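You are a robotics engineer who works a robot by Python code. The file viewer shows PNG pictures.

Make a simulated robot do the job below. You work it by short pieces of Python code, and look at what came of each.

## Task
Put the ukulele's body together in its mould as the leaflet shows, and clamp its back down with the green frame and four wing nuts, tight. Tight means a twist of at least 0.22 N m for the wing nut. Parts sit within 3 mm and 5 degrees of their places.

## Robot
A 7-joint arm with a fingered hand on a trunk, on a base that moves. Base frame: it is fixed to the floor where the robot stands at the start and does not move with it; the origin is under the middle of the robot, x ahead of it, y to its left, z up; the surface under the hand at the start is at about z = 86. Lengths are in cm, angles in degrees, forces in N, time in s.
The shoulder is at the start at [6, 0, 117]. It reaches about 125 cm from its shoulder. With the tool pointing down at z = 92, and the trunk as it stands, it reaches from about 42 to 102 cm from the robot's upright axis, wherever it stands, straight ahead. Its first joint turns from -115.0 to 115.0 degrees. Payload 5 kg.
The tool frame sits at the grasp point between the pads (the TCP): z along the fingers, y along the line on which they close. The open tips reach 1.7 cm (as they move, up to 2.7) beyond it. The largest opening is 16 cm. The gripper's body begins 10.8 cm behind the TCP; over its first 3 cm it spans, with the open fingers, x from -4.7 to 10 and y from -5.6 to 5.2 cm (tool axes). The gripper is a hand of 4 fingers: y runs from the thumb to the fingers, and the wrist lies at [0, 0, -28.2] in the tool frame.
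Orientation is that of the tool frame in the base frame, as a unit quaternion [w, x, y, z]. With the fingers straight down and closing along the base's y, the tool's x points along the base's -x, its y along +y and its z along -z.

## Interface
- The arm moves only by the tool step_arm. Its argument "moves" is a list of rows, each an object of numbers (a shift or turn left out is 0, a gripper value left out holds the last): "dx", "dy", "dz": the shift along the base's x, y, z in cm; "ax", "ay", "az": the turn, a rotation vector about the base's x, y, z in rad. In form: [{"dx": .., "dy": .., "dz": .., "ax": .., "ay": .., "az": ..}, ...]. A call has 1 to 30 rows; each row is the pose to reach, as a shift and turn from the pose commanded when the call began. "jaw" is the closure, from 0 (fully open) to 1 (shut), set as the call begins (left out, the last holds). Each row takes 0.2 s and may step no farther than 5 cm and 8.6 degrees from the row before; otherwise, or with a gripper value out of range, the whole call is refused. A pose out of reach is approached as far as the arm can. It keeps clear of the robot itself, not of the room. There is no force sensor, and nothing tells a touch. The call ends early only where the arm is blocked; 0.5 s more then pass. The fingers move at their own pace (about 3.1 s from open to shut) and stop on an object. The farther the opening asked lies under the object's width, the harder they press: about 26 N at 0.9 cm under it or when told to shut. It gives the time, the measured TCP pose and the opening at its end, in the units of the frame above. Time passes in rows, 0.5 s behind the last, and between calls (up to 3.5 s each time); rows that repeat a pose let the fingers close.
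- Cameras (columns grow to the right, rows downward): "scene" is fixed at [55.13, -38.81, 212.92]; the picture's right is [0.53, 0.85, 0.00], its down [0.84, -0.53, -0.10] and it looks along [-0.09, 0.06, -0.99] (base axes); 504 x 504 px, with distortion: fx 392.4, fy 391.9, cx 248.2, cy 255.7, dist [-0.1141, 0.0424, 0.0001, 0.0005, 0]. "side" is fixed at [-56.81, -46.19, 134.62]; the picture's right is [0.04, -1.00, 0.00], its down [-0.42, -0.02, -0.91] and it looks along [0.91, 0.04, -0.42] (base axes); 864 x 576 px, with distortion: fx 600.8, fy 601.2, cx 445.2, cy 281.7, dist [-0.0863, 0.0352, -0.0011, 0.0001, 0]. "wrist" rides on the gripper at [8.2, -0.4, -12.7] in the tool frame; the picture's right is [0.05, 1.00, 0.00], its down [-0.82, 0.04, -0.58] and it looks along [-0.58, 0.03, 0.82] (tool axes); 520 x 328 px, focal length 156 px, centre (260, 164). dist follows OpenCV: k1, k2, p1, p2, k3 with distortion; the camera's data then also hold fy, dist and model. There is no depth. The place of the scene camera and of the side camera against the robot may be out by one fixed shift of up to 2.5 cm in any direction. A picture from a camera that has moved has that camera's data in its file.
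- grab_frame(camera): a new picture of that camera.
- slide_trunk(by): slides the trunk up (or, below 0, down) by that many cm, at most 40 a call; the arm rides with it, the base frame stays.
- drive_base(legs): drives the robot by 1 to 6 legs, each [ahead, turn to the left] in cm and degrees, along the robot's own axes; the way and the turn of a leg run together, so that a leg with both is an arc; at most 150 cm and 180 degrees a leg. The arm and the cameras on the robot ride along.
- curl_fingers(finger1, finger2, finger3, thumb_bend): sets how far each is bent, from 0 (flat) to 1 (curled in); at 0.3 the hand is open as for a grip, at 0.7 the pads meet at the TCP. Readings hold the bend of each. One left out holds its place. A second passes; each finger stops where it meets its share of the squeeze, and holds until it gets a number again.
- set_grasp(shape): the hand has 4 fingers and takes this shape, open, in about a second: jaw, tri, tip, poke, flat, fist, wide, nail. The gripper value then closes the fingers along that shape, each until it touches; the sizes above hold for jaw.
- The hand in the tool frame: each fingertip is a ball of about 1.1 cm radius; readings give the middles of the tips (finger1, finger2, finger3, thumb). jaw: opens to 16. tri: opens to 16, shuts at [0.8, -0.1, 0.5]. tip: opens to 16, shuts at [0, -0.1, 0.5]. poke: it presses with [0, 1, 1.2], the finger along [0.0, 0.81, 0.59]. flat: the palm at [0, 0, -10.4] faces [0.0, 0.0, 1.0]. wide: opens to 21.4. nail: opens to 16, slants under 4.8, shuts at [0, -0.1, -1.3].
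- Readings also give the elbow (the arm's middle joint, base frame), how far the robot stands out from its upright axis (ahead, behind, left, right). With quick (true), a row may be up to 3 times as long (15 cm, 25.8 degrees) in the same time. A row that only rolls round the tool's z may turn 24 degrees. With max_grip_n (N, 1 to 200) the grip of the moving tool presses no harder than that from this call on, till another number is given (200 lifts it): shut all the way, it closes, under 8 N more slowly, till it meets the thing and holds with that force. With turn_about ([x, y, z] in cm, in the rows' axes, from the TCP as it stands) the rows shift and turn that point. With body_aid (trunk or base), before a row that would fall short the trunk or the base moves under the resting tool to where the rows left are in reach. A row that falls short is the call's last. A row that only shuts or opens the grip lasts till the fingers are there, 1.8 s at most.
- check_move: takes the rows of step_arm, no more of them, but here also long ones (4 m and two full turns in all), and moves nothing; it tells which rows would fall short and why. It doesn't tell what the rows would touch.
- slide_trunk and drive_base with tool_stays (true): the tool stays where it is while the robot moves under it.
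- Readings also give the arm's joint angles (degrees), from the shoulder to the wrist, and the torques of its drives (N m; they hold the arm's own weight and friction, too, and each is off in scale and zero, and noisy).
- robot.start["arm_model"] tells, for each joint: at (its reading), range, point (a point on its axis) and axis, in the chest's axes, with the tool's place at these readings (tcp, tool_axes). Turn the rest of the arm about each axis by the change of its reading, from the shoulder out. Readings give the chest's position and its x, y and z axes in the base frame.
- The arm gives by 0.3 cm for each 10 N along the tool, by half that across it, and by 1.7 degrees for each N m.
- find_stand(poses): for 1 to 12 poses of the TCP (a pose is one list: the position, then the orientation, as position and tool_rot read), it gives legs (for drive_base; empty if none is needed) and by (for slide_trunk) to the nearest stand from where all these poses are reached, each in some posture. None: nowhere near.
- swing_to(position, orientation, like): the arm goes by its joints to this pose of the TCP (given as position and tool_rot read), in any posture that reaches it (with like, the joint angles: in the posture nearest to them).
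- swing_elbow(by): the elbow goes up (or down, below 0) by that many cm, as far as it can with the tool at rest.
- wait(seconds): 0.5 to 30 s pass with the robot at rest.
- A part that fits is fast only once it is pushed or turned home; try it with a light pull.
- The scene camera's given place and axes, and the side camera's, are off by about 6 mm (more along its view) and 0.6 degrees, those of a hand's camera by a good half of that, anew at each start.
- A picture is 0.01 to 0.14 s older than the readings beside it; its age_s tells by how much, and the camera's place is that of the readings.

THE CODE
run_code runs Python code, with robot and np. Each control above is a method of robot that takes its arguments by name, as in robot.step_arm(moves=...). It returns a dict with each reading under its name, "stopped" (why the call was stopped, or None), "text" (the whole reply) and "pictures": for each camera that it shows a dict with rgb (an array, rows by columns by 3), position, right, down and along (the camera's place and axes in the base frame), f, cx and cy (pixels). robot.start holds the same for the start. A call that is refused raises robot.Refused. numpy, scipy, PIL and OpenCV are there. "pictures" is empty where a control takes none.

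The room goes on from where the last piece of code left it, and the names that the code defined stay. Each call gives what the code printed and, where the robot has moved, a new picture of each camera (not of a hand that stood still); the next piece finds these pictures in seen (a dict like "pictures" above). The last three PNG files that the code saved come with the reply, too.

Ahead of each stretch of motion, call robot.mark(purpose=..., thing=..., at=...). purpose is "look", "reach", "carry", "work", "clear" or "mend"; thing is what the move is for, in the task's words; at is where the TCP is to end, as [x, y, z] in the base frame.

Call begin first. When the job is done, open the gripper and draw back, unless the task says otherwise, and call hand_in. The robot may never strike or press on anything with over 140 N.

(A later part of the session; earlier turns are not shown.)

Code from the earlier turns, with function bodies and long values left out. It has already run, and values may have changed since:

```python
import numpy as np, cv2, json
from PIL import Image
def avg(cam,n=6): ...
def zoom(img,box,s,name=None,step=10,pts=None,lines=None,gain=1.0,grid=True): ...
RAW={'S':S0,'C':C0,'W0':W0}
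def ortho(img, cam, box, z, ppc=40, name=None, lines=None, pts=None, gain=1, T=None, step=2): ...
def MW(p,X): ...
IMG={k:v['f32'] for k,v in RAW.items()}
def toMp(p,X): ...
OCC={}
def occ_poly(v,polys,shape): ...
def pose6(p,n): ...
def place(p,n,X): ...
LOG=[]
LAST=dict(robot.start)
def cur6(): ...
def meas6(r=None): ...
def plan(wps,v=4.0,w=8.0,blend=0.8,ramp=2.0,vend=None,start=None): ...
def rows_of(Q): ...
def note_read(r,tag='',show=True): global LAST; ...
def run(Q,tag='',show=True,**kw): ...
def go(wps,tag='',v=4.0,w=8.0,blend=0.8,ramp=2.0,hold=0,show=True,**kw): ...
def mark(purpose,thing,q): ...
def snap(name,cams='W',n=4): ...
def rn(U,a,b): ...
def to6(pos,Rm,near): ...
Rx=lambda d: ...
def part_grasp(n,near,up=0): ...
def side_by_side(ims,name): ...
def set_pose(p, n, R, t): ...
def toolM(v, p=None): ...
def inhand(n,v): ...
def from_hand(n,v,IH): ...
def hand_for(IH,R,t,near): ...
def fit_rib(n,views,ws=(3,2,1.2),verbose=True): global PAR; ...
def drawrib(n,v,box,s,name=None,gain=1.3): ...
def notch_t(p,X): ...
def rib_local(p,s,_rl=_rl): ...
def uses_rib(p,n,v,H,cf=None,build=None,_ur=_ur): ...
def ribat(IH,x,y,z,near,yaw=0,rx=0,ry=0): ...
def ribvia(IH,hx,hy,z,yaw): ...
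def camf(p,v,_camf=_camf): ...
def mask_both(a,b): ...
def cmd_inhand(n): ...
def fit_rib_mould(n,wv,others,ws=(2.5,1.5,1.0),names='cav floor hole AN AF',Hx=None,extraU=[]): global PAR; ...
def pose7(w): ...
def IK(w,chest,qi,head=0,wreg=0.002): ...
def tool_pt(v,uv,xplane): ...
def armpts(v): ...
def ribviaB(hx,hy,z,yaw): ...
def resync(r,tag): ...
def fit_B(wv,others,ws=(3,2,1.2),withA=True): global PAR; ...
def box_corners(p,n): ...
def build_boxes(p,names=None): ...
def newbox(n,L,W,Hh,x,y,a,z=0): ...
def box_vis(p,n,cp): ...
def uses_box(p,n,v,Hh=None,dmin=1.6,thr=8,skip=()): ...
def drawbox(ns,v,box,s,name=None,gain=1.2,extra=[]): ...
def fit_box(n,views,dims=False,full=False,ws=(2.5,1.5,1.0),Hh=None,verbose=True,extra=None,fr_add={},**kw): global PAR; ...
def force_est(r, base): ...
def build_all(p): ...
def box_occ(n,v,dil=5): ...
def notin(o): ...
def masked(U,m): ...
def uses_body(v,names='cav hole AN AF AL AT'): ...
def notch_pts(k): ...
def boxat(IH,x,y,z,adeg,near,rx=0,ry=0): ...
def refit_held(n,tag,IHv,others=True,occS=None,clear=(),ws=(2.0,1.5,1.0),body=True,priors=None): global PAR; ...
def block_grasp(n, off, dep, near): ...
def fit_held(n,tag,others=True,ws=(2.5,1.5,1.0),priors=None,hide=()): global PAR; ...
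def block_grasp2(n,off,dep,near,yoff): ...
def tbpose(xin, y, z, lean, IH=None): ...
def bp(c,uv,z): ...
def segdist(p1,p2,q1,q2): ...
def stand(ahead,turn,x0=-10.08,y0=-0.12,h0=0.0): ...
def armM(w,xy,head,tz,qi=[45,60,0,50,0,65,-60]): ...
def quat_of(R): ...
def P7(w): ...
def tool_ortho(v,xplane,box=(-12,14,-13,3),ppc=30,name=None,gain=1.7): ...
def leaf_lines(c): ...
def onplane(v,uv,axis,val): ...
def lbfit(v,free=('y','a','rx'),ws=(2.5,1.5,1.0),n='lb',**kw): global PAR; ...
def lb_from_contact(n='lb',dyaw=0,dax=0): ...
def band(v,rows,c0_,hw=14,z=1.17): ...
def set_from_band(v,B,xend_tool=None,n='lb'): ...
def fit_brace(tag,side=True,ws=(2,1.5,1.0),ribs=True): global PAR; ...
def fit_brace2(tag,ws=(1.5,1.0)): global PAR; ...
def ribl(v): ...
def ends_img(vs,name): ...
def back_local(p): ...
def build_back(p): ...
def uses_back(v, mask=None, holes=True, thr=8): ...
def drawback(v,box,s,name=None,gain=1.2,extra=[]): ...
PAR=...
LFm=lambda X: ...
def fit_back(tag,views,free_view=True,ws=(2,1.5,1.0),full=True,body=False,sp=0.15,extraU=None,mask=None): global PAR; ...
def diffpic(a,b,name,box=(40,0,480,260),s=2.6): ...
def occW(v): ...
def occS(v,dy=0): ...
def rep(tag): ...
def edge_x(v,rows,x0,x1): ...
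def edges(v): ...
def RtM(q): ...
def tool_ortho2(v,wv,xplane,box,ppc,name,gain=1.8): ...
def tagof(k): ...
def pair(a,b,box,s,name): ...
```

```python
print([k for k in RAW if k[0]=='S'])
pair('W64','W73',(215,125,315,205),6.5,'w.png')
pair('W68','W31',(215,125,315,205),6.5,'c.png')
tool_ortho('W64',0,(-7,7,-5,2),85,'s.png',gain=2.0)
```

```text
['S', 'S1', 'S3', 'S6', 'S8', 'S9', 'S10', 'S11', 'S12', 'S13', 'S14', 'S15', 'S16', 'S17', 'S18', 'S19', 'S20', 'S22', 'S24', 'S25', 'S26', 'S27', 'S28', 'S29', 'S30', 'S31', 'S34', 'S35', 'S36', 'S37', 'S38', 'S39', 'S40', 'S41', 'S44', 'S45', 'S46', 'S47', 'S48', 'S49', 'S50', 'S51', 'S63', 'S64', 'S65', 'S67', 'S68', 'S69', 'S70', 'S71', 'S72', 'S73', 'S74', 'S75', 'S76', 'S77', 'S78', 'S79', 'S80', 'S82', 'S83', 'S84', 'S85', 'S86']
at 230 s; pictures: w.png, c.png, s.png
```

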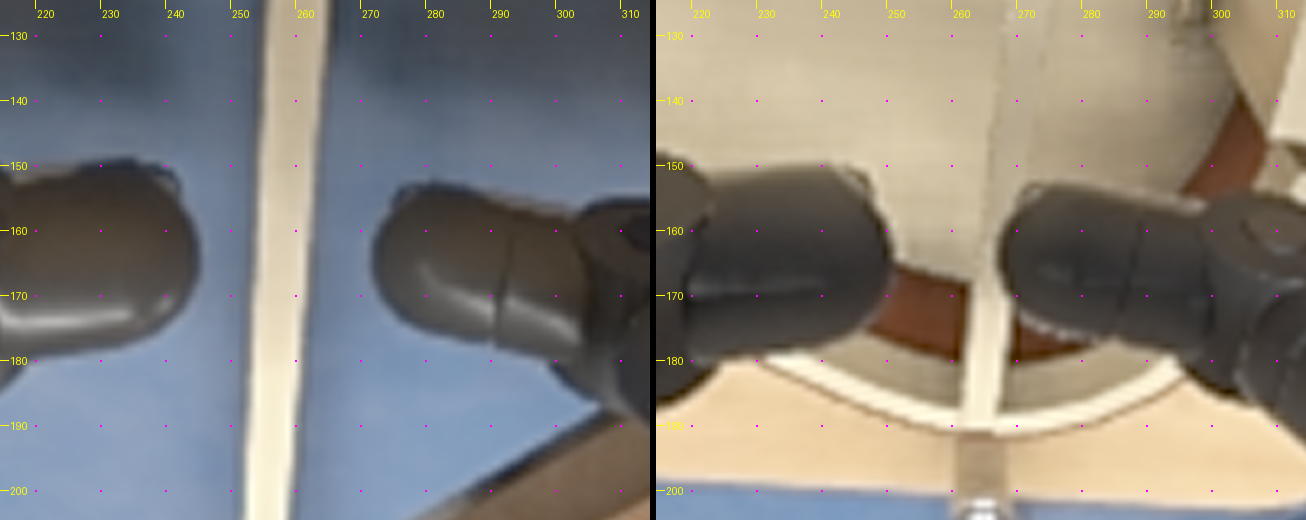

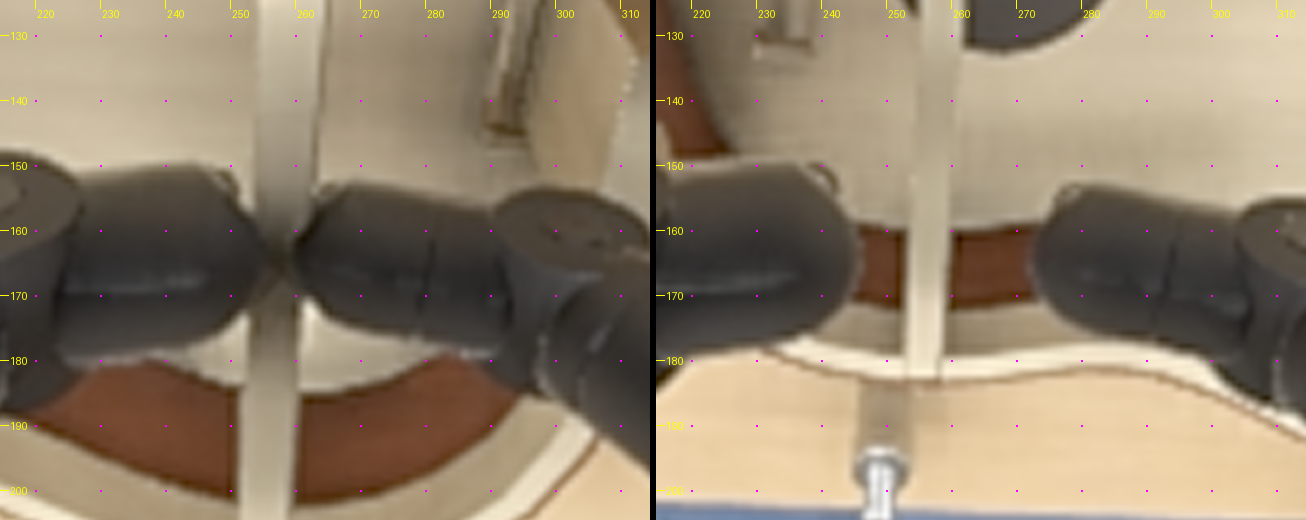

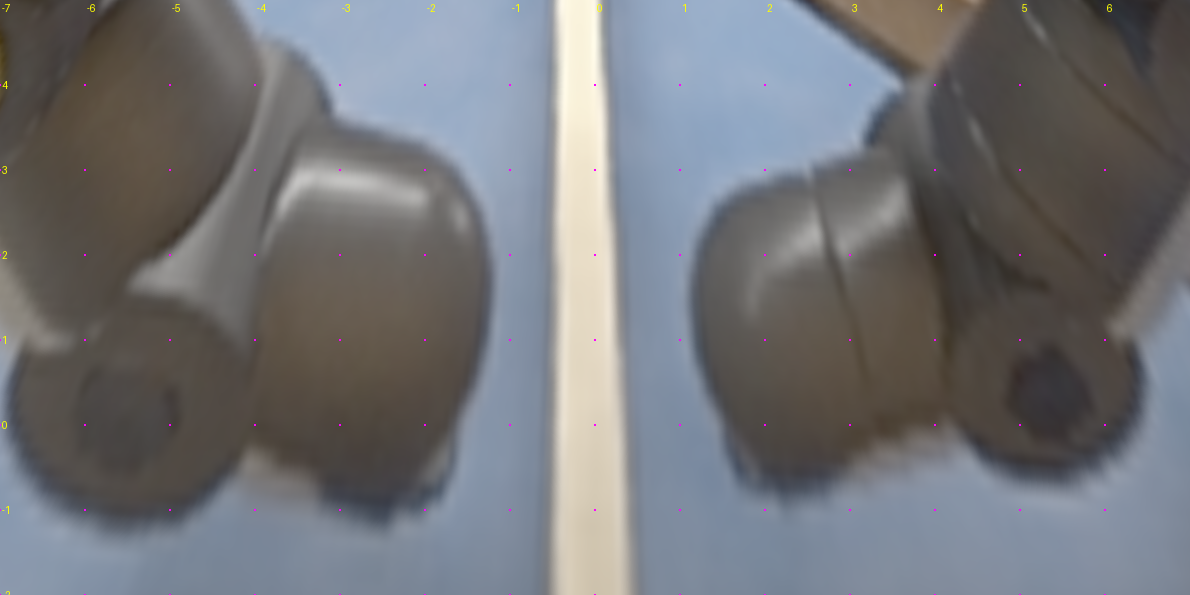

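```python
def legs_end(legs,p=None):
    x,y,h=p if p is not None else (*toMp(PAR,np.array([*LAST['robot x, y, heading'][:2],86]))[:2],LAST['robot x, y, heading'][2]-np.degrees(PAR['mth']))
    out=[]
    for s,t in legs:
        for i in range(50):
            h+=t/100; x+=s/50*np.cos(np.radians(h)); y+=s/50*np.sin(np.radians(h)); h+=t/100
        out.append((x,y,h))
    return np.array(out)
for legs in ([[-8,-62],[-18,0],[-9,48]],[[-14,-78],[-24,62]],[[-10,-72],[-26,50]],[[-6,-75],[-29,45]]):
    e=legs_end(legs); x,y,h=e[-1]; S=np.array([x,y])+6*np.array([np.cos(np.radians(h)),np.sin(np.radians(h))])
    print(legs,e.round(1).tolist(),'S',S.round(1),{k:round(float(np.hypot(*(S-np.array(p)))),1) for k,p in dict(tab=(-37.1,16.3),NT=(6.98,13.94),NN=(-7.5,11.44),fr=(44.9,-34.2),n1=(-56.7,10.8),n2=(26.5,12.2)).items()})
```

```text
[[-8, -62], [-18, 0], [-9, 48]] [[-14.7, 46.6, -148.9], [0.7, 55.9, -148.9], [5.7, 63.1, -100.9]] S [ 4.5 57.2] {'tab': 58.3, 'NT': 43.3, 'NN': 47.3, 'fr': 99.9, 'n1': 76.8, 'n2': 50.0}
[[-14, -78], [-24, 62]] [[-10.7, 50.3, -164.9], [5.1, 66.8, -102.9]] S [ 3.8 61. ] {'tab': 60.5, 'NT': 47.1, 'NN': 50.8, 'fr': 103.7, 'n1': 78.6, 'n2': 53.8}
[[-10, -72], [-26, 50]] [[-13.2, 47.7, -158.9], [4.2, 65.9, -108.9]] S [ 2.3 60.2] {'tab': 59.0, 'NT': 46.5, 'NN': 49.7, 'fr': 103.6, 'n1': 76.9, 'n2': 53.7}
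[[-6, -75], [-29, 45]] [[-15.2, 44.4, -161.9], [6.3, 62.9, -116.9]] S [ 3.6 57.5] {'tab': 57.9, 'NT': 43.7, 'NN': 47.4, 'fr': 100.6, 'n1': 76.3, 'n2': 50.8}
at 230 s; pictures: none, as the robot has not moved
```

```python
legs=[[-3,-83],[-34,28]]
e=legs_end(legs); x,y,h=e[-1]; S=np.array([x,y])+6*np.array([np.cos(np.radians(h)),np.sin(np.radians(h))])
print(e.round(1).tolist(),'S',S.round(1),{k:round(float(np.hypot(*(S-np.array(p)))),1) for k,p in dict(tab=(-37.1,16.3),NT=(6.98,13.94),NN=(-7.5,11.44),fr=(44.9,-34.2),n1=(-56.7,10.8),n2=(26.5,12.2)).items()})
tabT=place(PAR,'bk',[15.5,0,0]); print(tabT)
mark('mend','back',[tabT[0],tabT[1],1.1])
go([[-3.5,-1.0,16.0,-174,0,0]],'up',v=2.6,w=5,jaw=0.28)
r=robot.set_grasp(shape='nail'); note_read(r,'nail')
r=robot.drive_base(legs=legs); print(r['text'].split('\n')[0],r['stopped']); resync(r,'drive B')
print(toMp(PAR,np.array(r['chest position'])).round(1),r['fingertips'],r['finger_gap'])
snap('87','WSC')
```

```text
[[-16.6, 42.0, -169.9], [14.1, 55.8, -141.9]] S [ 9.4 52.1] {'tab': 58.7, 'NT': 38.2, 'NN': 44.0, 'fr': 93.3, 'n1': 77.9, 'n2': 43.4}
[  3.737 -35.376  87.585]
up t231.9 M [  -3.6    -0.91   15.98 -173.91   -0.11    0.03] err [-0.1   0.09 -0.02  0.09 -0.11  0.03] gap 15.39 q [2.1, 5.5, 22.0, 141.5, -3.9, 33.5, 20.2] tau [-0.87, -15.83, 0.67, -8.09, -0.62, 0.39, 0.23] 
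nail t232.8 M [  -3.62   -0.89   15.99 -173.91   -0.11    0.03] err [-0.12  0.11 -0.01  0.09 -0.11  0.03] gap 16.02 q [2.1, 5.5, 22.0, 141.5, -3.9, 33.5, 20.2] tau [-1.11, -15.77, 1.41, -9.35, -0.72, 0.19, 0.24] 
t: 238.8 None
drive B t238.8 M [ -11.65   20.24   16.   -230.39    0.16    0.16] err [0. 0. 0. 0. 0. 0.] gap 16.02 q [2.1, 5.5, 22.0, 141.5, -3.9, 33.5, 20.2] tau [-0.15, -16.15, 0.93, -8.96, -0.61, 0.25, 0.18] 
[16.5, 27.55, -101.9] [16.45, 27.73, 117.02]
[14.3 55.1 31. ] [[2.92, 12.54, -1.52], [-0.03, 9.06, 0.54], [-2.94, 12.34, -1.32], [-0.04, -9.26, 0.35]] 16.02
at 239 s; pictures: scene, wrist, side
```

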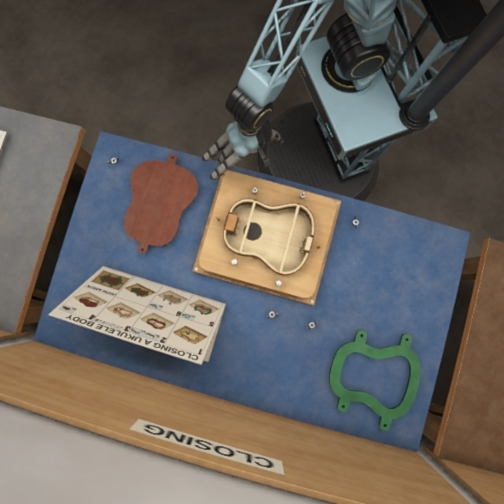

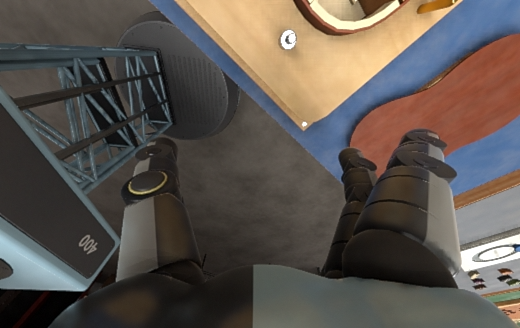

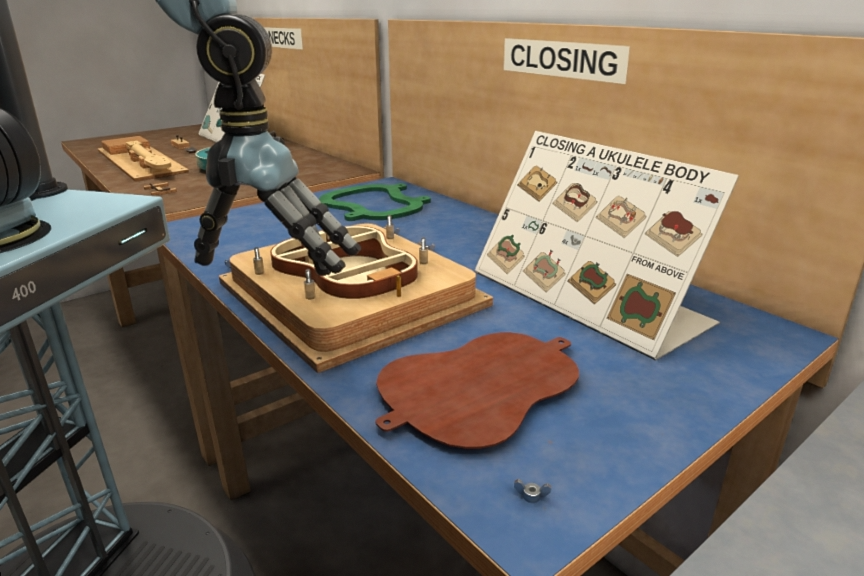

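```python
R,t=pose6(PAR,'bk'); tabT=R@[15.5,0,0]+t; psiT=np.degrees(PAR['bka'])-180; print(tabT.round(2),psiT)
mark('mend','back',[tabT[0],tabT[1],1.1])
wps=[[-28,18.0,14.0,-150,0,0],[-36,16.6,8.0,-102,0,0],[tabT[0],tabT[1],3.4,psiT,0,0]]
Q=plan(wps,v=3.2,w=8.2,blend=1.0,ramp=2)
print(robot.check_move(moves=rows_of(Q))['text'].split('\n')[0],len(Q))
r=run(np.vstack([Q,Q[-1:]]),'over tab',jaw=0.80,max_grip_n=10); print(r['fingertips'],r['bend'])
snap('88','WS')
drawback('W88',(130,60,390,260),4.5,'w.png',gain=1.5); drawback('S88',(330,330,480,460),7,'s.png')
```

```text
[-37.12  16.29   1.52] -90.96417881432365
every row is in reach 20
over tab t243.1 M [-37.14  16.49   3.41 -90.84   0.24  -0.27] err [-0.02  0.2   0.01  0.13  0.24 -0.27] gap 3.17 q [26.7, 39.9, 33.9, 115.5, -37.4, 36.2, -109.9] tau [-1.2, -31.97, 6.79, -6.72, -0.65, 0.58, 0.21] 
[[2.92, 12.54, -1.52], [0.0, 2.67, -1.19], [-2.94, 12.34, -1.32], [0.0, -2.86, -1.38]] [0.01, 0.67, 0.02, 0.52]
at 243 s; pictures: scene, wrist, side, w.png, s.png
```

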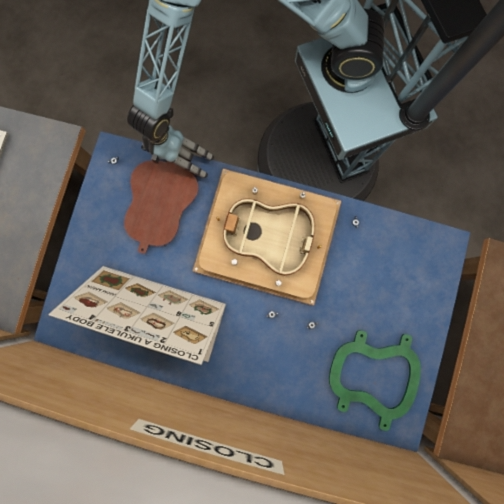

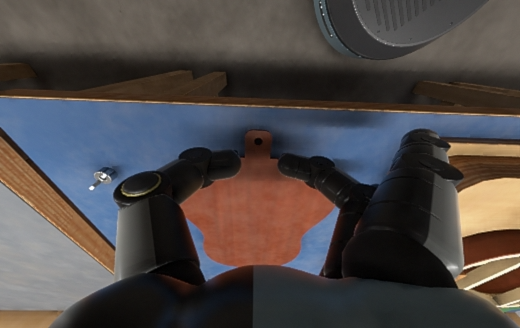

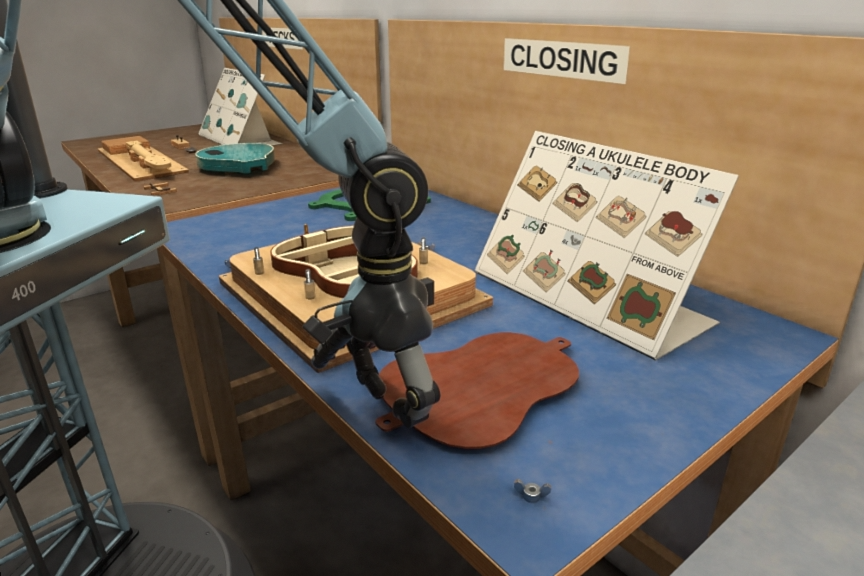

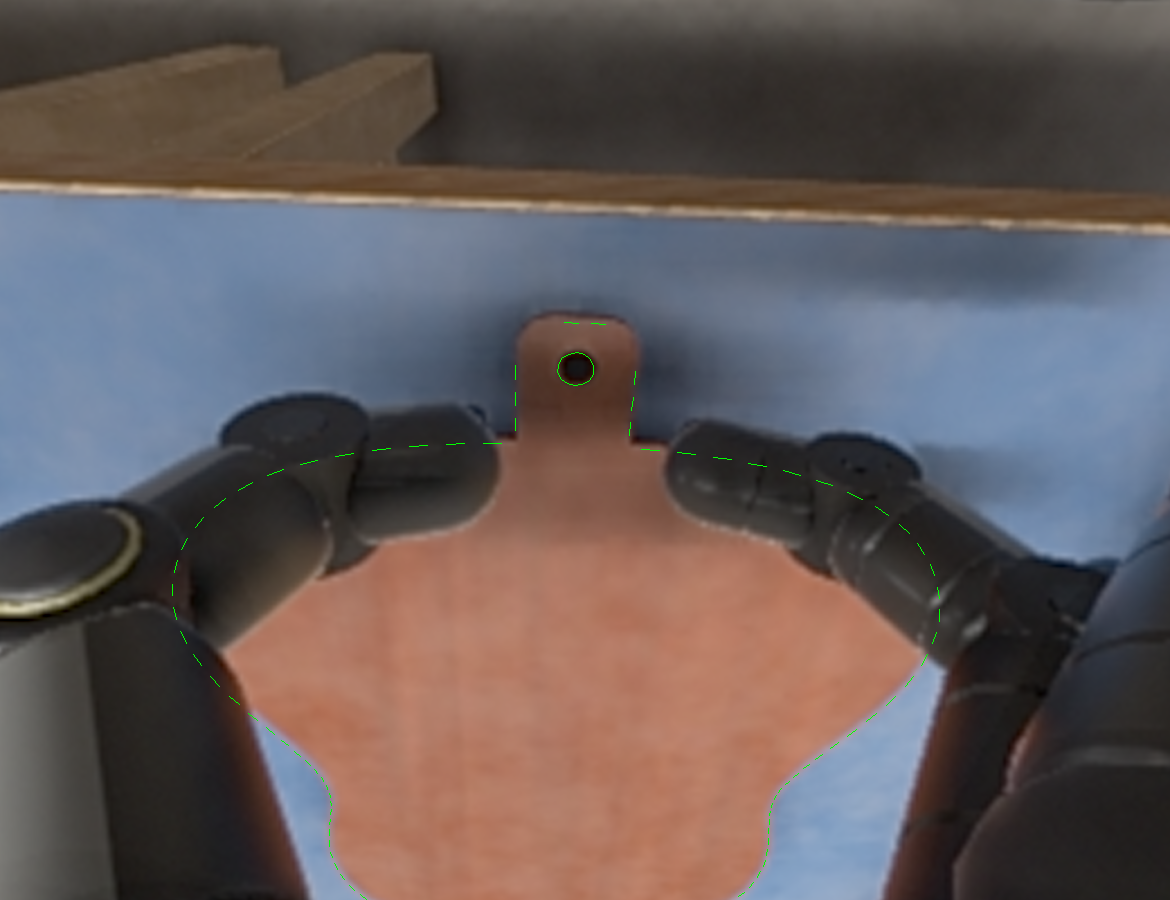

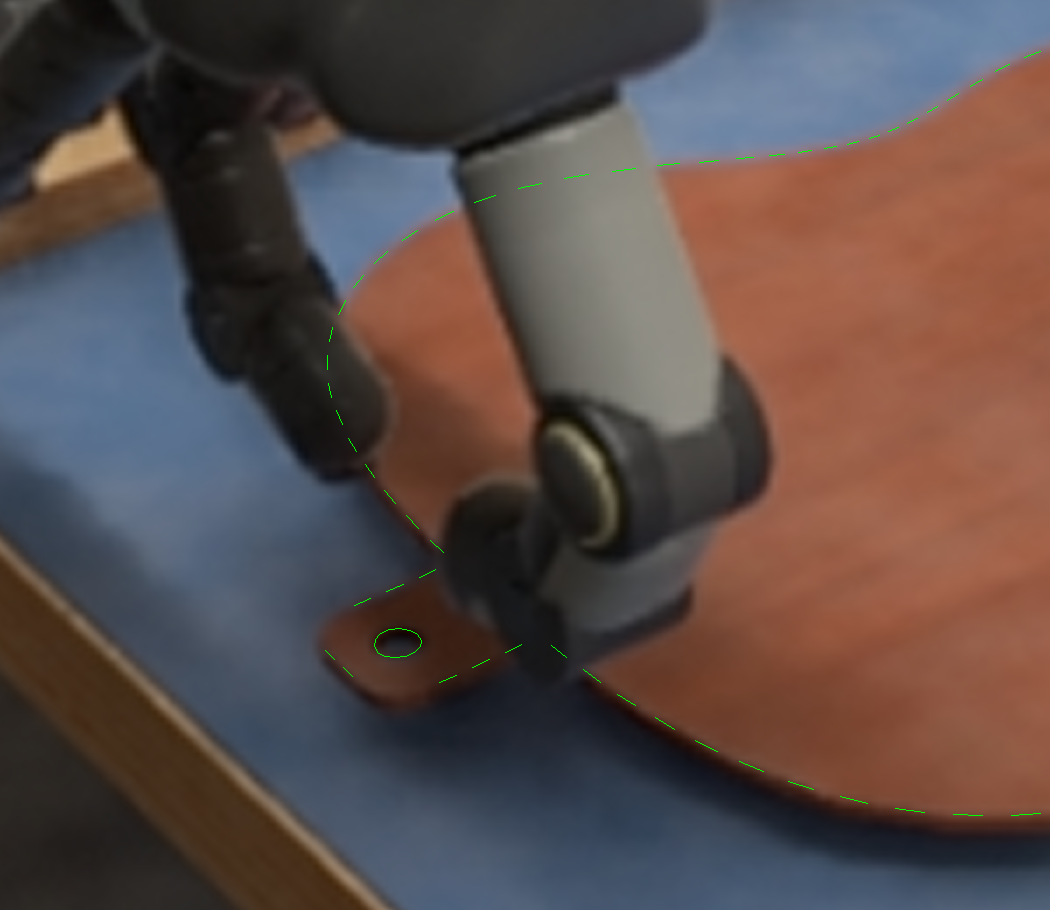

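```python
for L in LOG:
    if L['tag'] in('down1','down2','down3','down4','nails down','shut','lift','pinch') and L['shape']=='nail' or (L['shape']=='nail' and L['cmd'][2]<1.5):
        print(L['tag'],L['t'],'cmd z %.2f'%L['cmd'][2],'meas',toMp(PAR,np.array(L['position'])).round(2),L['fingertips'][1],L['fingertips'][3],L['joint torques'])
occ_poly('W88',[[(100,328),(110,175),(160,160),(180,143),(240,146),(245,175),(215,188),(190,208),(207,270),(207,328)],[(320,328),(333,212),(300,185),(274,172),(276,150),(335,152),(385,175),(400,125),(460,125),(470,328)],[(0,328),(0,258),(520,258),(520,328)]],IMG['W88'].shape)
occ_poly('S88',[[(310,300),(440,270),(442,400),(430,424),(405,430),(388,412),(355,392),(312,372)]],IMG['S88'].shape)
PAR['bth']=0.25
m=fit_back('88','WS',ws=(3,2,1.5,1)); IH88=rep('88')
for p in([15.5,0,0],[15.5,1.39,0],[15.5,-1.39,0],[14.1,0,0]): print(p,(IH88[0]@p+IH88[1]).round(2))
print(toolM('W88')[1].round(2),meas6().round(2))
drawback('W88',(215,115,305,190),13,'w.png',gain=1.8)
```

```text
down1 75.6 cmd z 0.50 meas [ 41.96 -16.58   0.57] [-0.03, 1.99, -1.12] [0.02, -2.21, -1.38] [-0.77, -50.78, 7.28, -11.26, -0.55, 0.34, 0.15]
down2 76.8 cmd z -0.05 meas [ 42.22 -16.61   0.17] [-0.03, 1.99, -1.12] [0.02, -2.21, -1.38] [-0.58, -50.13, 7.28, -11.21, -0.53, 0.34, 0.23]
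down3 77.4 cmd z -0.27 meas [ 42.28 -16.49  -0.09] [-0.03, 1.99, -1.12] [0.02, -2.21, -1.38] [-0.7, -50.38, 6.9, -11.29, -0.64, 0.35, 0.27]
down4 78.2 cmd z -0.48 meas [ 42.07 -16.58  -0.3 ] [-0.03, 1.99, -1.12] [0.02, -2.21, -1.38] [0.03, -47.35, 5.6, -8.99, -0.67, 0.67, 0.16]
shut 79.9 cmd z -0.44 meas [ 42.19 -16.26  -0.14] [-0.04, 1.13, -1.23] [0.02, -1.65, -1.41] [0.86, -46.36, 5.29, -10.63, -1.65, -0.12, 0.3]
lift 81.3 cmd z 1.96 meas [ 41.99 -16.43   1.99] [-0.04, 1.13, -1.23] [0.02, -1.65, -1.41] [-0.17, -49.17, 7.18, -12.14, -0.47, 0.34, 0.22]
nails down 185.7 cmd z 0.25 meas [-56.59 -36.18   0.21] [0.05, 2.18, -1.22] [0.04, -2.49, -1.43] [-1.11, -46.25, -1.08, -10.99, -0.7, 0.2, 0.11]
touch 186.2 cmd z 0.03 meas [-56.6  -36.24  -0.  ] [0.05, 2.18, -1.22] [0.04, -2.49, -1.43] [-1.64, -46.49, -1.7, -11.53, -0.63, 0.23, 0.15]
shut 188.5 cmd z 0.03 meas [-56.55 -36.22   0.17] [0.02, 1.12, -1.18] [0.04, -1.62, -1.35] [-1.2, -42.92, -1.0, -8.83, -0.71, 0.71, 0.09]
lift 189.7 cmd z 2.73 meas [-56.9  -36.56   2.75] [0.02, 1.12, -1.18] [0.04, -1.62, -1.35] [-0.22, -45.99, -2.31, -11.06, -0.71, 0.38, 0.09]
{'bkx': (-37.182, 0.043), 'bky': (0.609, 0.046), 'bka': (1.556, 0.001), 'bkz': (1.421, 0.043), 'bkrx': (0.009, 0.001), 'bkry': (-0.002, 0.001), 'W88dx': (0.209, 0.066), 'W88dy': (-0.026, 0.028), 'W88dz': (-0.029, 0.06), 'W88rx': (0.002, 0.002), 'W88ry': (-0.0, 0.001), 'W88rz': (0.002, 0.001)}
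88 pose [-37.18   0.61   1.42] yaw 89.14 rx 0.53 ry -0.13 in hand [-15.48  -0.19   1.96]
    tail [-36.94  16.61   1.46] [ 0.52 -0.16  1.97]
    neck [-37.42 -15.39   1.39] [-31.48  -0.22   1.95]
    thumb side [-45.58  -1.37   1.49] [-17.56  -8.56   1.85]
    f2 [-28.85  -1.62   1.34] [-17.59   8.18   2.07]
    f1 [-28.27   1.38   1.34] [-14.59   8.71   2.08]
    f3 [-28.36  -4.62   1.33] [-20.59   8.7    2.07]
[15.5, 0, 0] [ 0.02 -0.16  1.97]
[15.5, 1.39, 0] [ 0.02 -1.55  1.95]
[15.5, -1.39, 0] [0.02 1.23 1.99]
[14.1, 0, 0] [-1.38 -0.17  1.97]
[-36.79  16.08   3.43] [-37.14  16.49   3.41 -90.84   0.24  -0.27]
at 243 s; pictures: w.png
```

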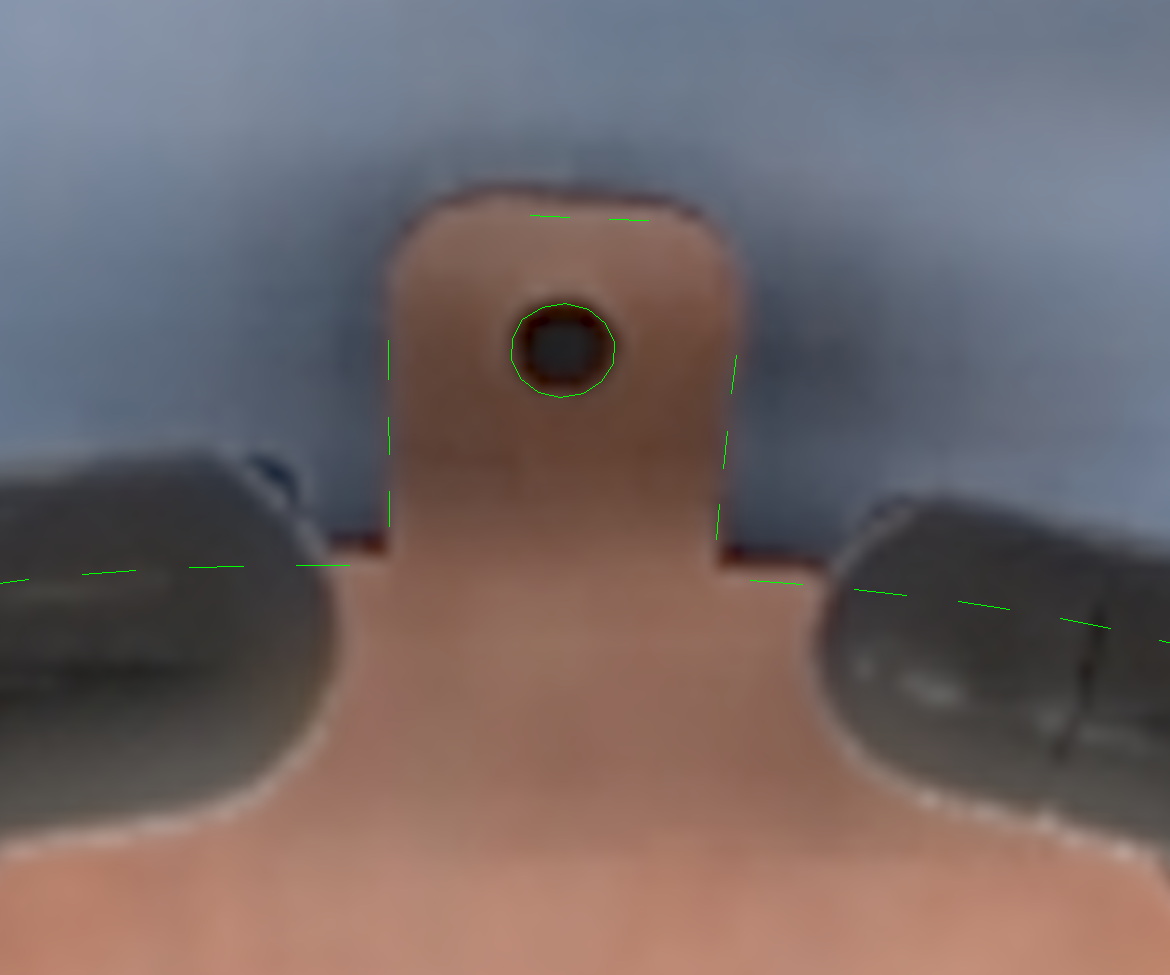

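```python
q=cur6().copy(); q[2]-=2.6; q[1]+=0.1; q[0]-=0.04
r=go([q],'tab down',v=1.0,hold=2)
snap('89','WS')
OCC['W89']=OCC['W88']; occ_poly('S89',[[(310,300),(440,280),(442,410),(430,436),(405,442),(385,424),(355,402),(312,385)]],IMG['S89'].shape)
m=fit_back('89','WS',ws=(3,2,1.5,1)); IH89=rep('89')
for p in([15.6,0,0],[15.6,1.39,0],[15.6,-1.39,0]): print(p,(IH89[0]@p+IH89[1]).round(2))
drawback('W89',(215,120,305,195),13,'w.png',gain=1.8); drawback('S89',(345,370,455,455),10,'s.png',gain=1.8)
```

```text
tab down t244.6 M [-37.1   16.49   0.85 -90.94   0.3   -0.12] err [ 0.06  0.09  0.05  0.02  0.3  -0.12] gap 3.17 q [25.2, 42.0, 31.7, 115.6, -39.5, 33.7, -108.2] tau [-0.66, -33.22, 6.61, -5.79, -0.57, 0.33, 0.28] 
{'bkx': (-37.194, 0.046), 'bky': (0.626, 0.051), 'bka': (1.555, 0.001), 'bkz': (1.43, 0.048), 'bkrx': (0.01, 0.001), 'bkry': (-0.002, 0.001), 'W89dx': (0.226, 0.068), 'W89dy': (-0.026, 0.034), 'W89dz': (0.036, 0.066), 'W89rx': (0.001, 0.002), 'W89ry': (-0.001, 0.002), 'W89rz': (0.001, 0.002)}
89 pose [-37.19   0.63   1.43] yaw 89.12 rx 0.55 ry -0.12 in hand [-15.64  -0.12  -0.7 ]
    tail [-36.95  16.62   1.46] [ 0.36 -0.13 -0.67]
    neck [-37.44 -15.37   1.4 ] [-31.64  -0.12  -0.73]
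    thumb side [-45.6   -1.35   1.51] [-17.75  -8.49  -0.81]
    f2 [-28.86  -1.6    1.35] [-17.74   8.25  -0.59]
    f1 [-28.28   1.39   1.35] [-14.74   8.78  -0.58]
    f3 [-28.37  -4.61   1.33] [-20.74   8.78  -0.59]
[15.6, 0, 0] [-0.04 -0.13 -0.67]
[15.6, 1.39, 0] [-0.04 -1.52 -0.69]
[15.6, -1.39, 0] [-0.04  1.26 -0.65]
at 245 s; pictures: scene, wrist, side, w.png, s.png
```

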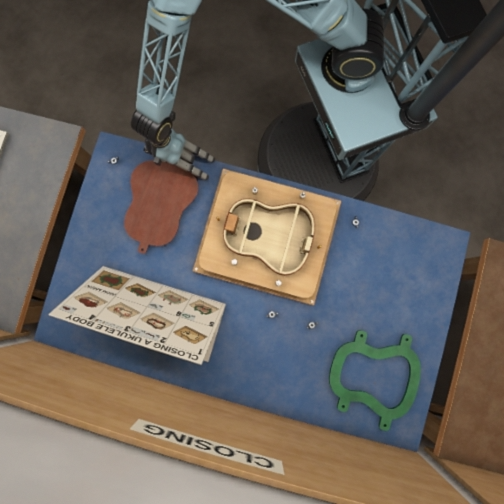

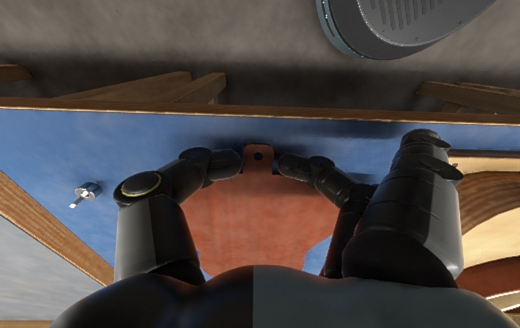

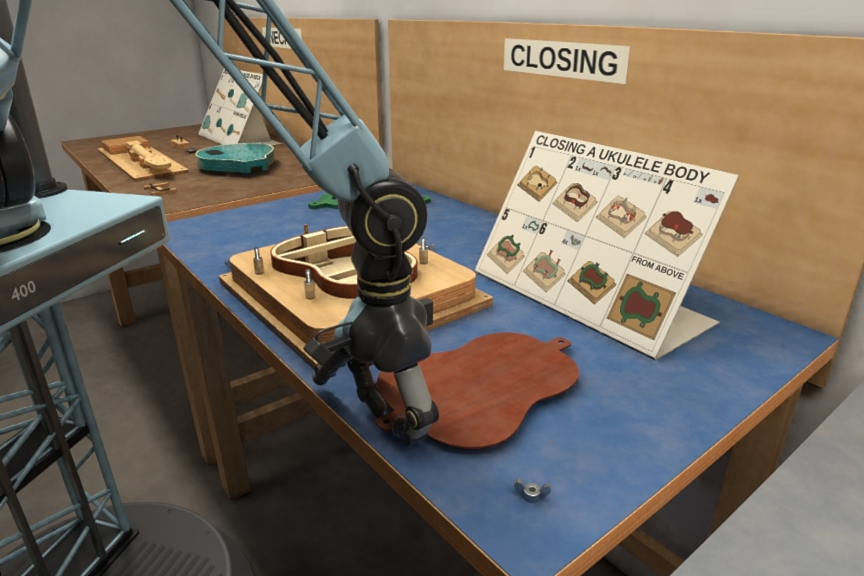

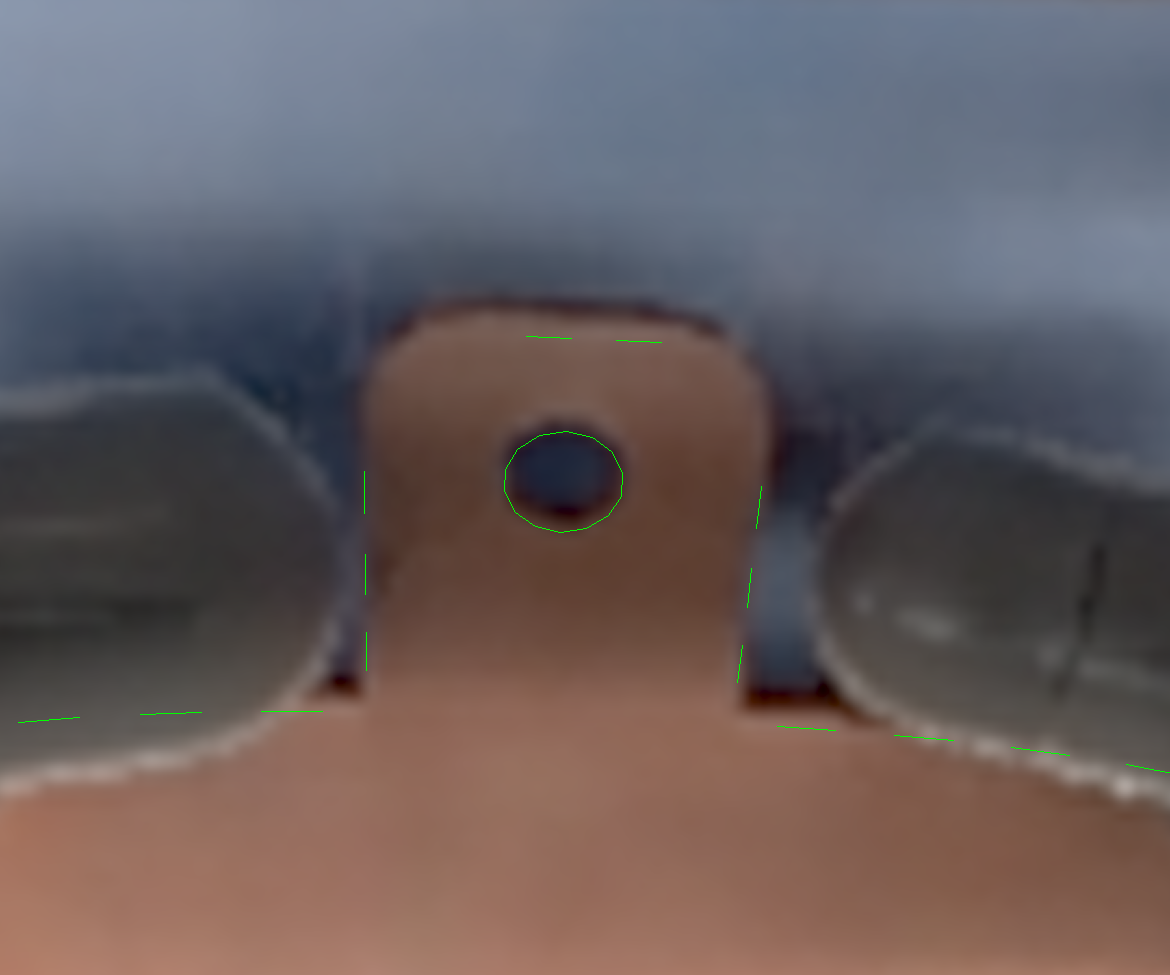

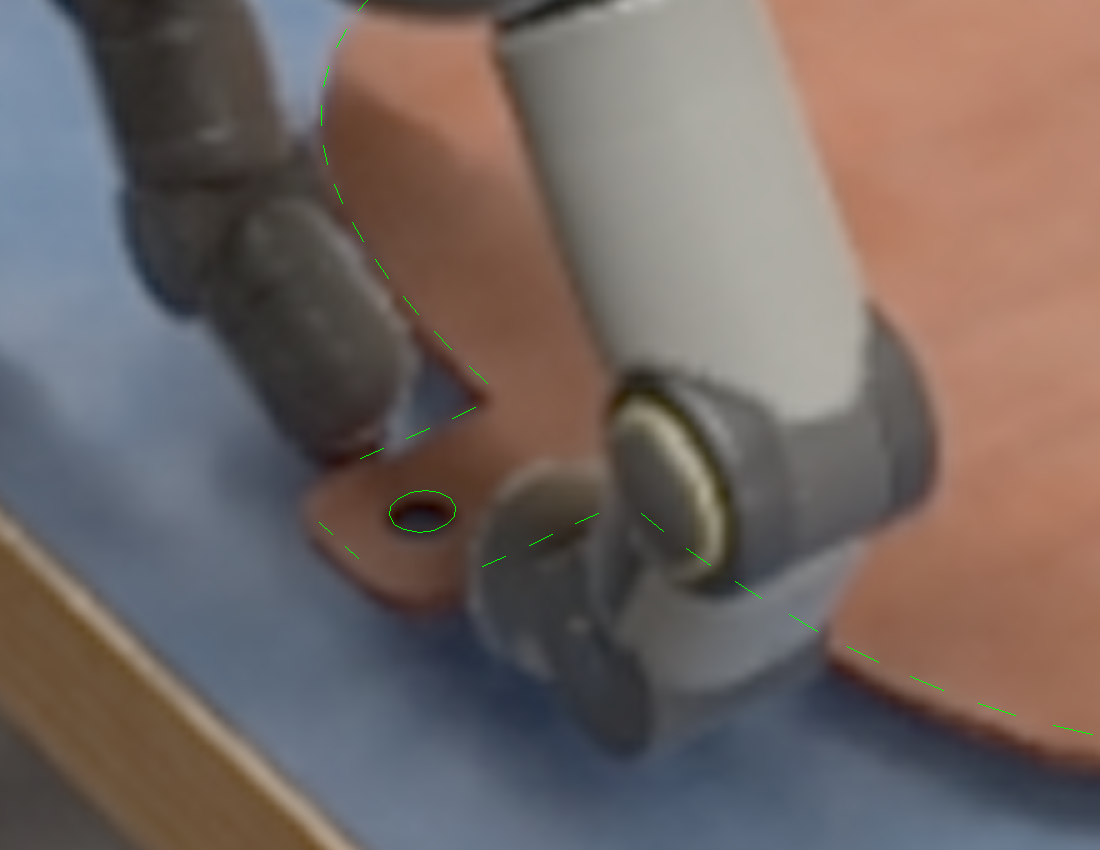

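```python
q=cur6().copy()
r=run(np.array([q]*5),'shut tab',jaw=1.0,max_grip_n=6); print(r['fingertips'],r['bend'])
snap('90','WS')
occ_poly('W90',[[(100,328),(110,175),(160,160),(180,143),(250,146),(253,178),(215,190),(190,208),(207,270),(207,328)],[(320,328),(333,212),(300,187),(264,177),(266,150),(335,152),(385,175),(400,125),(460,125),(470,328)],[(0,328),(0,258),(520,258),(520,328)]],IMG['W90'].shape); OCC['S90']=OCC['S89']
m=fit_back('90','WS',ws=(3,2,1.5,1)); IH90=rep('90')
drawback('W90',(215,120,305,195),13,'w.png',gain=1.8); drawback('S90',(345,370,455,455),10,'s.png',gain=1.8)
```

```text
shut tab t246.7 M [-37.02  16.52   1.02 -91.1    0.23  -0.52] err [ 0.14  0.13  0.22 -0.13  0.23 -0.52] gap 1.92 q [25.5, 42.0, 32.1, 115.4, -39.0, 34.2, -108.7] tau [-0.11, -32.35, 6.05, -6.57, -0.85, 0.38, 0.1] 
[[2.95, 10.2, 0.17], [-0.07, 1.89, -1.12], [-3.11, 10.3, 0.09], [-0.06, -2.44, -1.34]] [0.21, 0.71, 0.2, 0.55]
{'bkx': (-37.141, 0.051), 'bky': (0.632, 0.056), 'bka': (1.557, 0.001), 'bkz': (1.494, 0.052), 'bkrx': (0.01, 0.001), 'bkry': (0.005, 0.001), 'W90dx': (0.242, 0.079), 'W90dy': (0.019, 0.043), 'W90dz': (0.028, 0.07), 'W90rx': (0.0, 0.002), 'W90ry': (-0.001, 0.002), 'W90rz': (0.001, 0.002)}
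90 pose [-37.14   0.63   1.49] yaw 89.21 rx 0.56 ry 0.27 in hand [-15.62  -0.1   -0.62]
    tail [-36.92  16.63   1.42] [ 0.38 -0.14 -0.48]
    neck [-37.36 -15.37   1.57] [-31.62  -0.05  -0.77]
    thumb side [-45.54  -1.35   1.59] [-17.74  -8.46  -0.8 ]
    f2 [-28.8   -1.58   1.42] [-17.7    8.28  -0.48]
    f1 [-28.23   1.41   1.4 ] [-14.7    8.8   -0.44]
    f3 [-28.31  -4.59   1.43] [-20.7    8.82  -0.5 ]
at 247 s; pictures: scene, wrist, side, w.png, s.png
```

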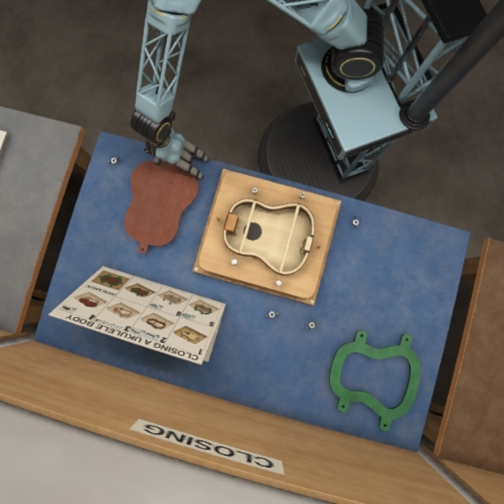

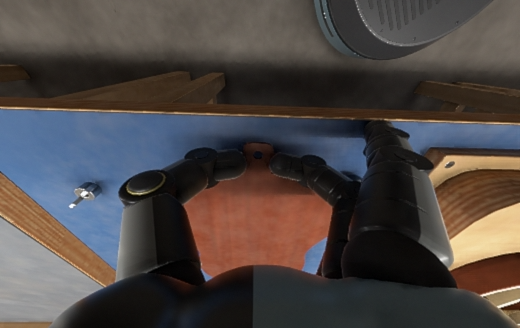

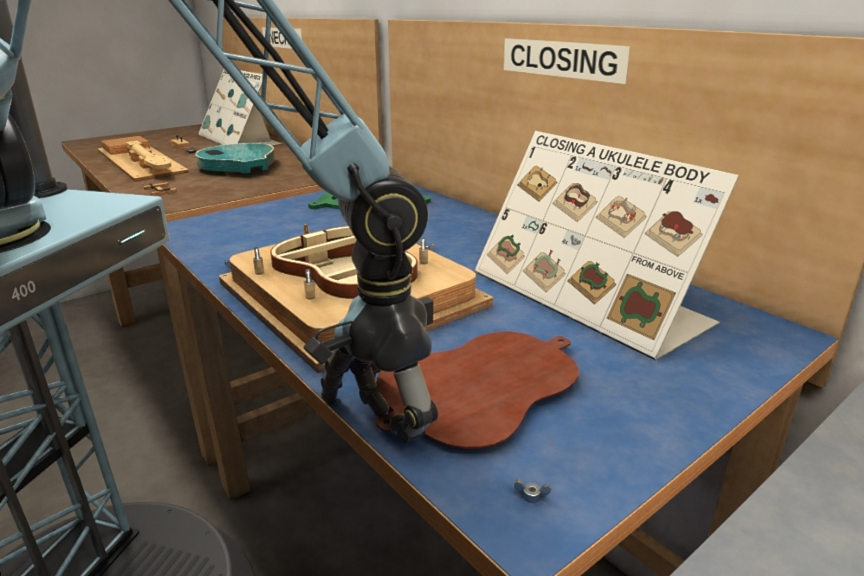

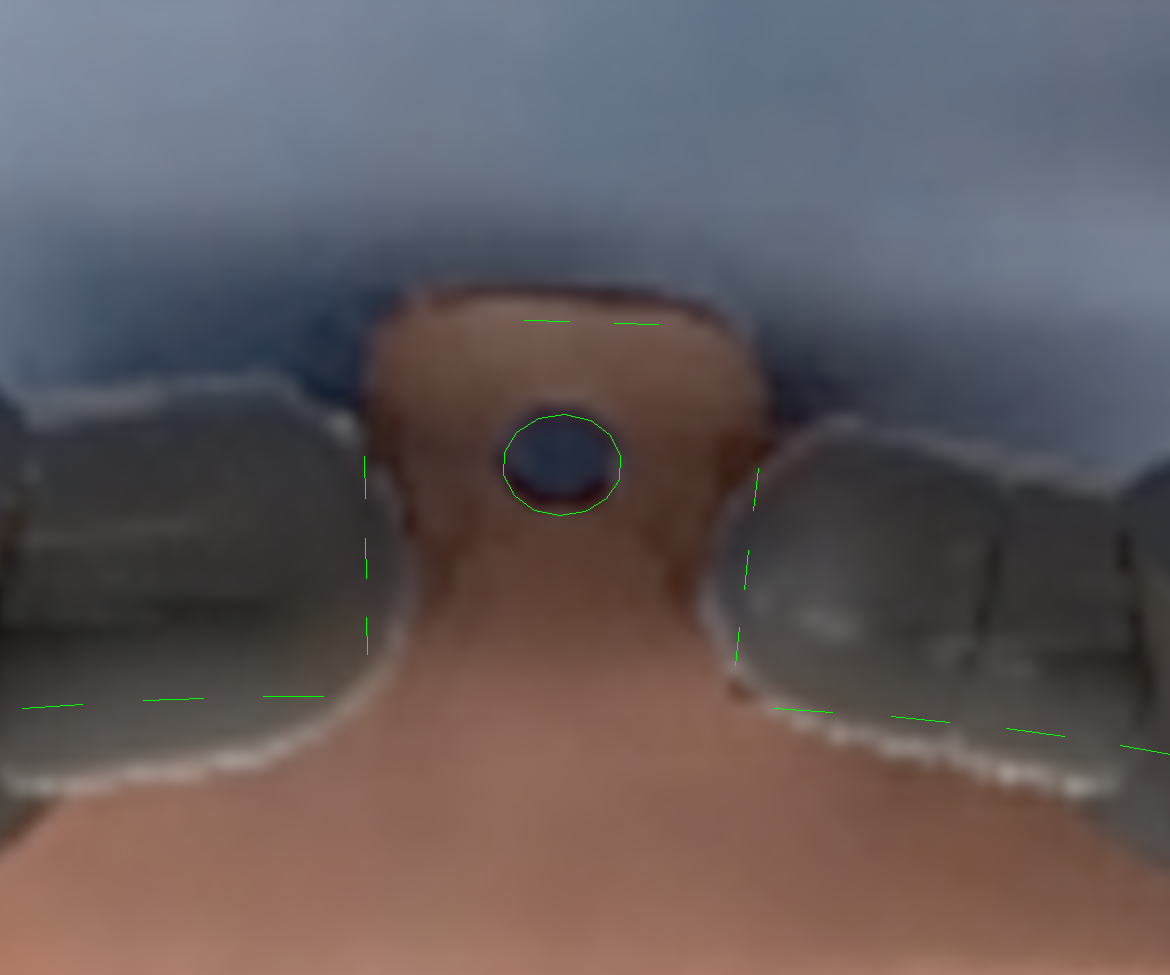

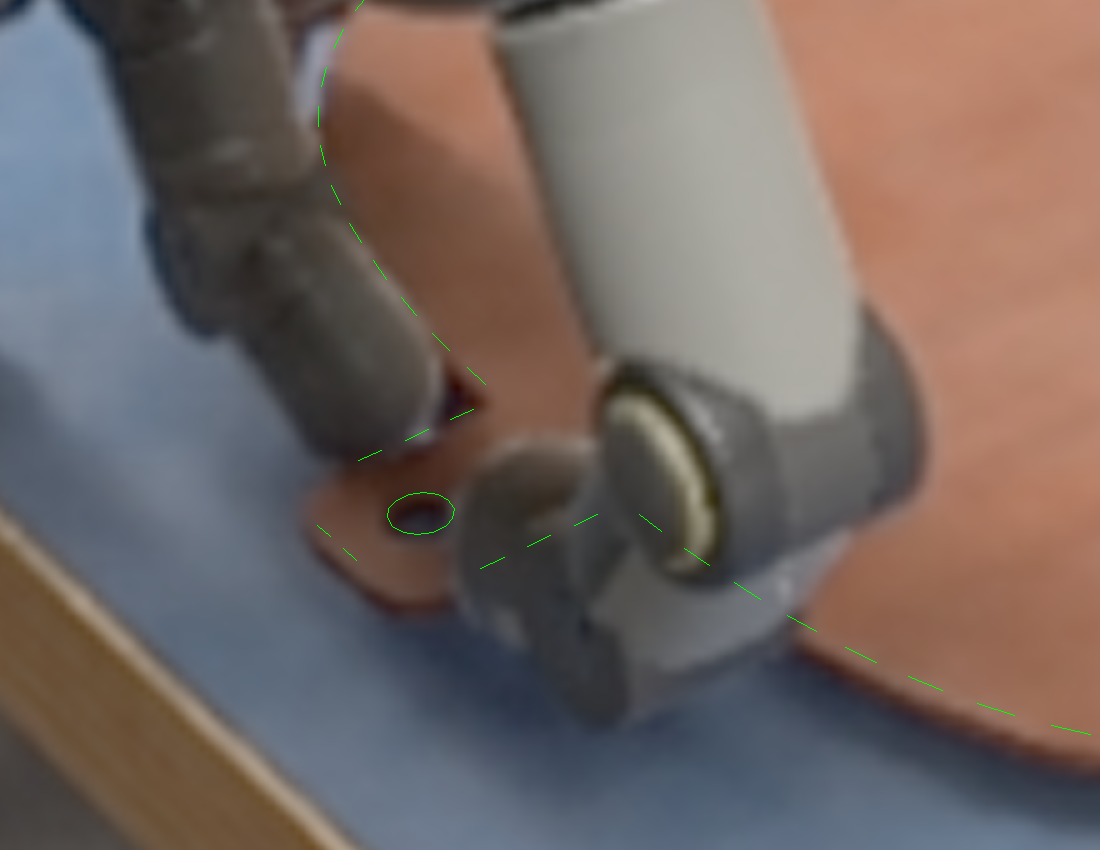

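```python
q=cur6().copy(); q2=q.copy(); q2[2]+=1.8
mark('carry','back',[15.6,0,8.0])
Q=np.array([q,q]+[q+(q2-q)*f for f in (0.15,0.45,0.8,1,1)])
r=run(Q,'lift tab',max_grip_n=14); print(r['fingertips'],r['bend'])
snap('91','WS')
zoom(IMG['W91'],(150,110,370,280),5.5,'w.png',gain=1.8,grid=False); drawback('S91',(340,300,600,460),4.6,'s.png',gain=1.5)
```

```text
lift tab t248.2 M [-37.12  16.66   2.66 -90.99   0.3   -0.12] err [ 0.04  0.27  0.06 -0.03  0.3  -0.12] gap 1.71 q [26.3, 40.4, 33.1, 115.7, -38.2, 35.3, -109.3] tau [-1.43, -31.57, 6.65, -7.05, -0.53, 0.42, 0.22] 
[[3.04, 9.53, 0.37], [0.07, 1.89, -1.16], [-3.06, 9.58, 0.43], [-0.02, -2.39, -1.28]] [0.27, 0.71, 0.26, 0.55]
at 248 s; pictures: scene, wrist, side, w.png, s.png
```

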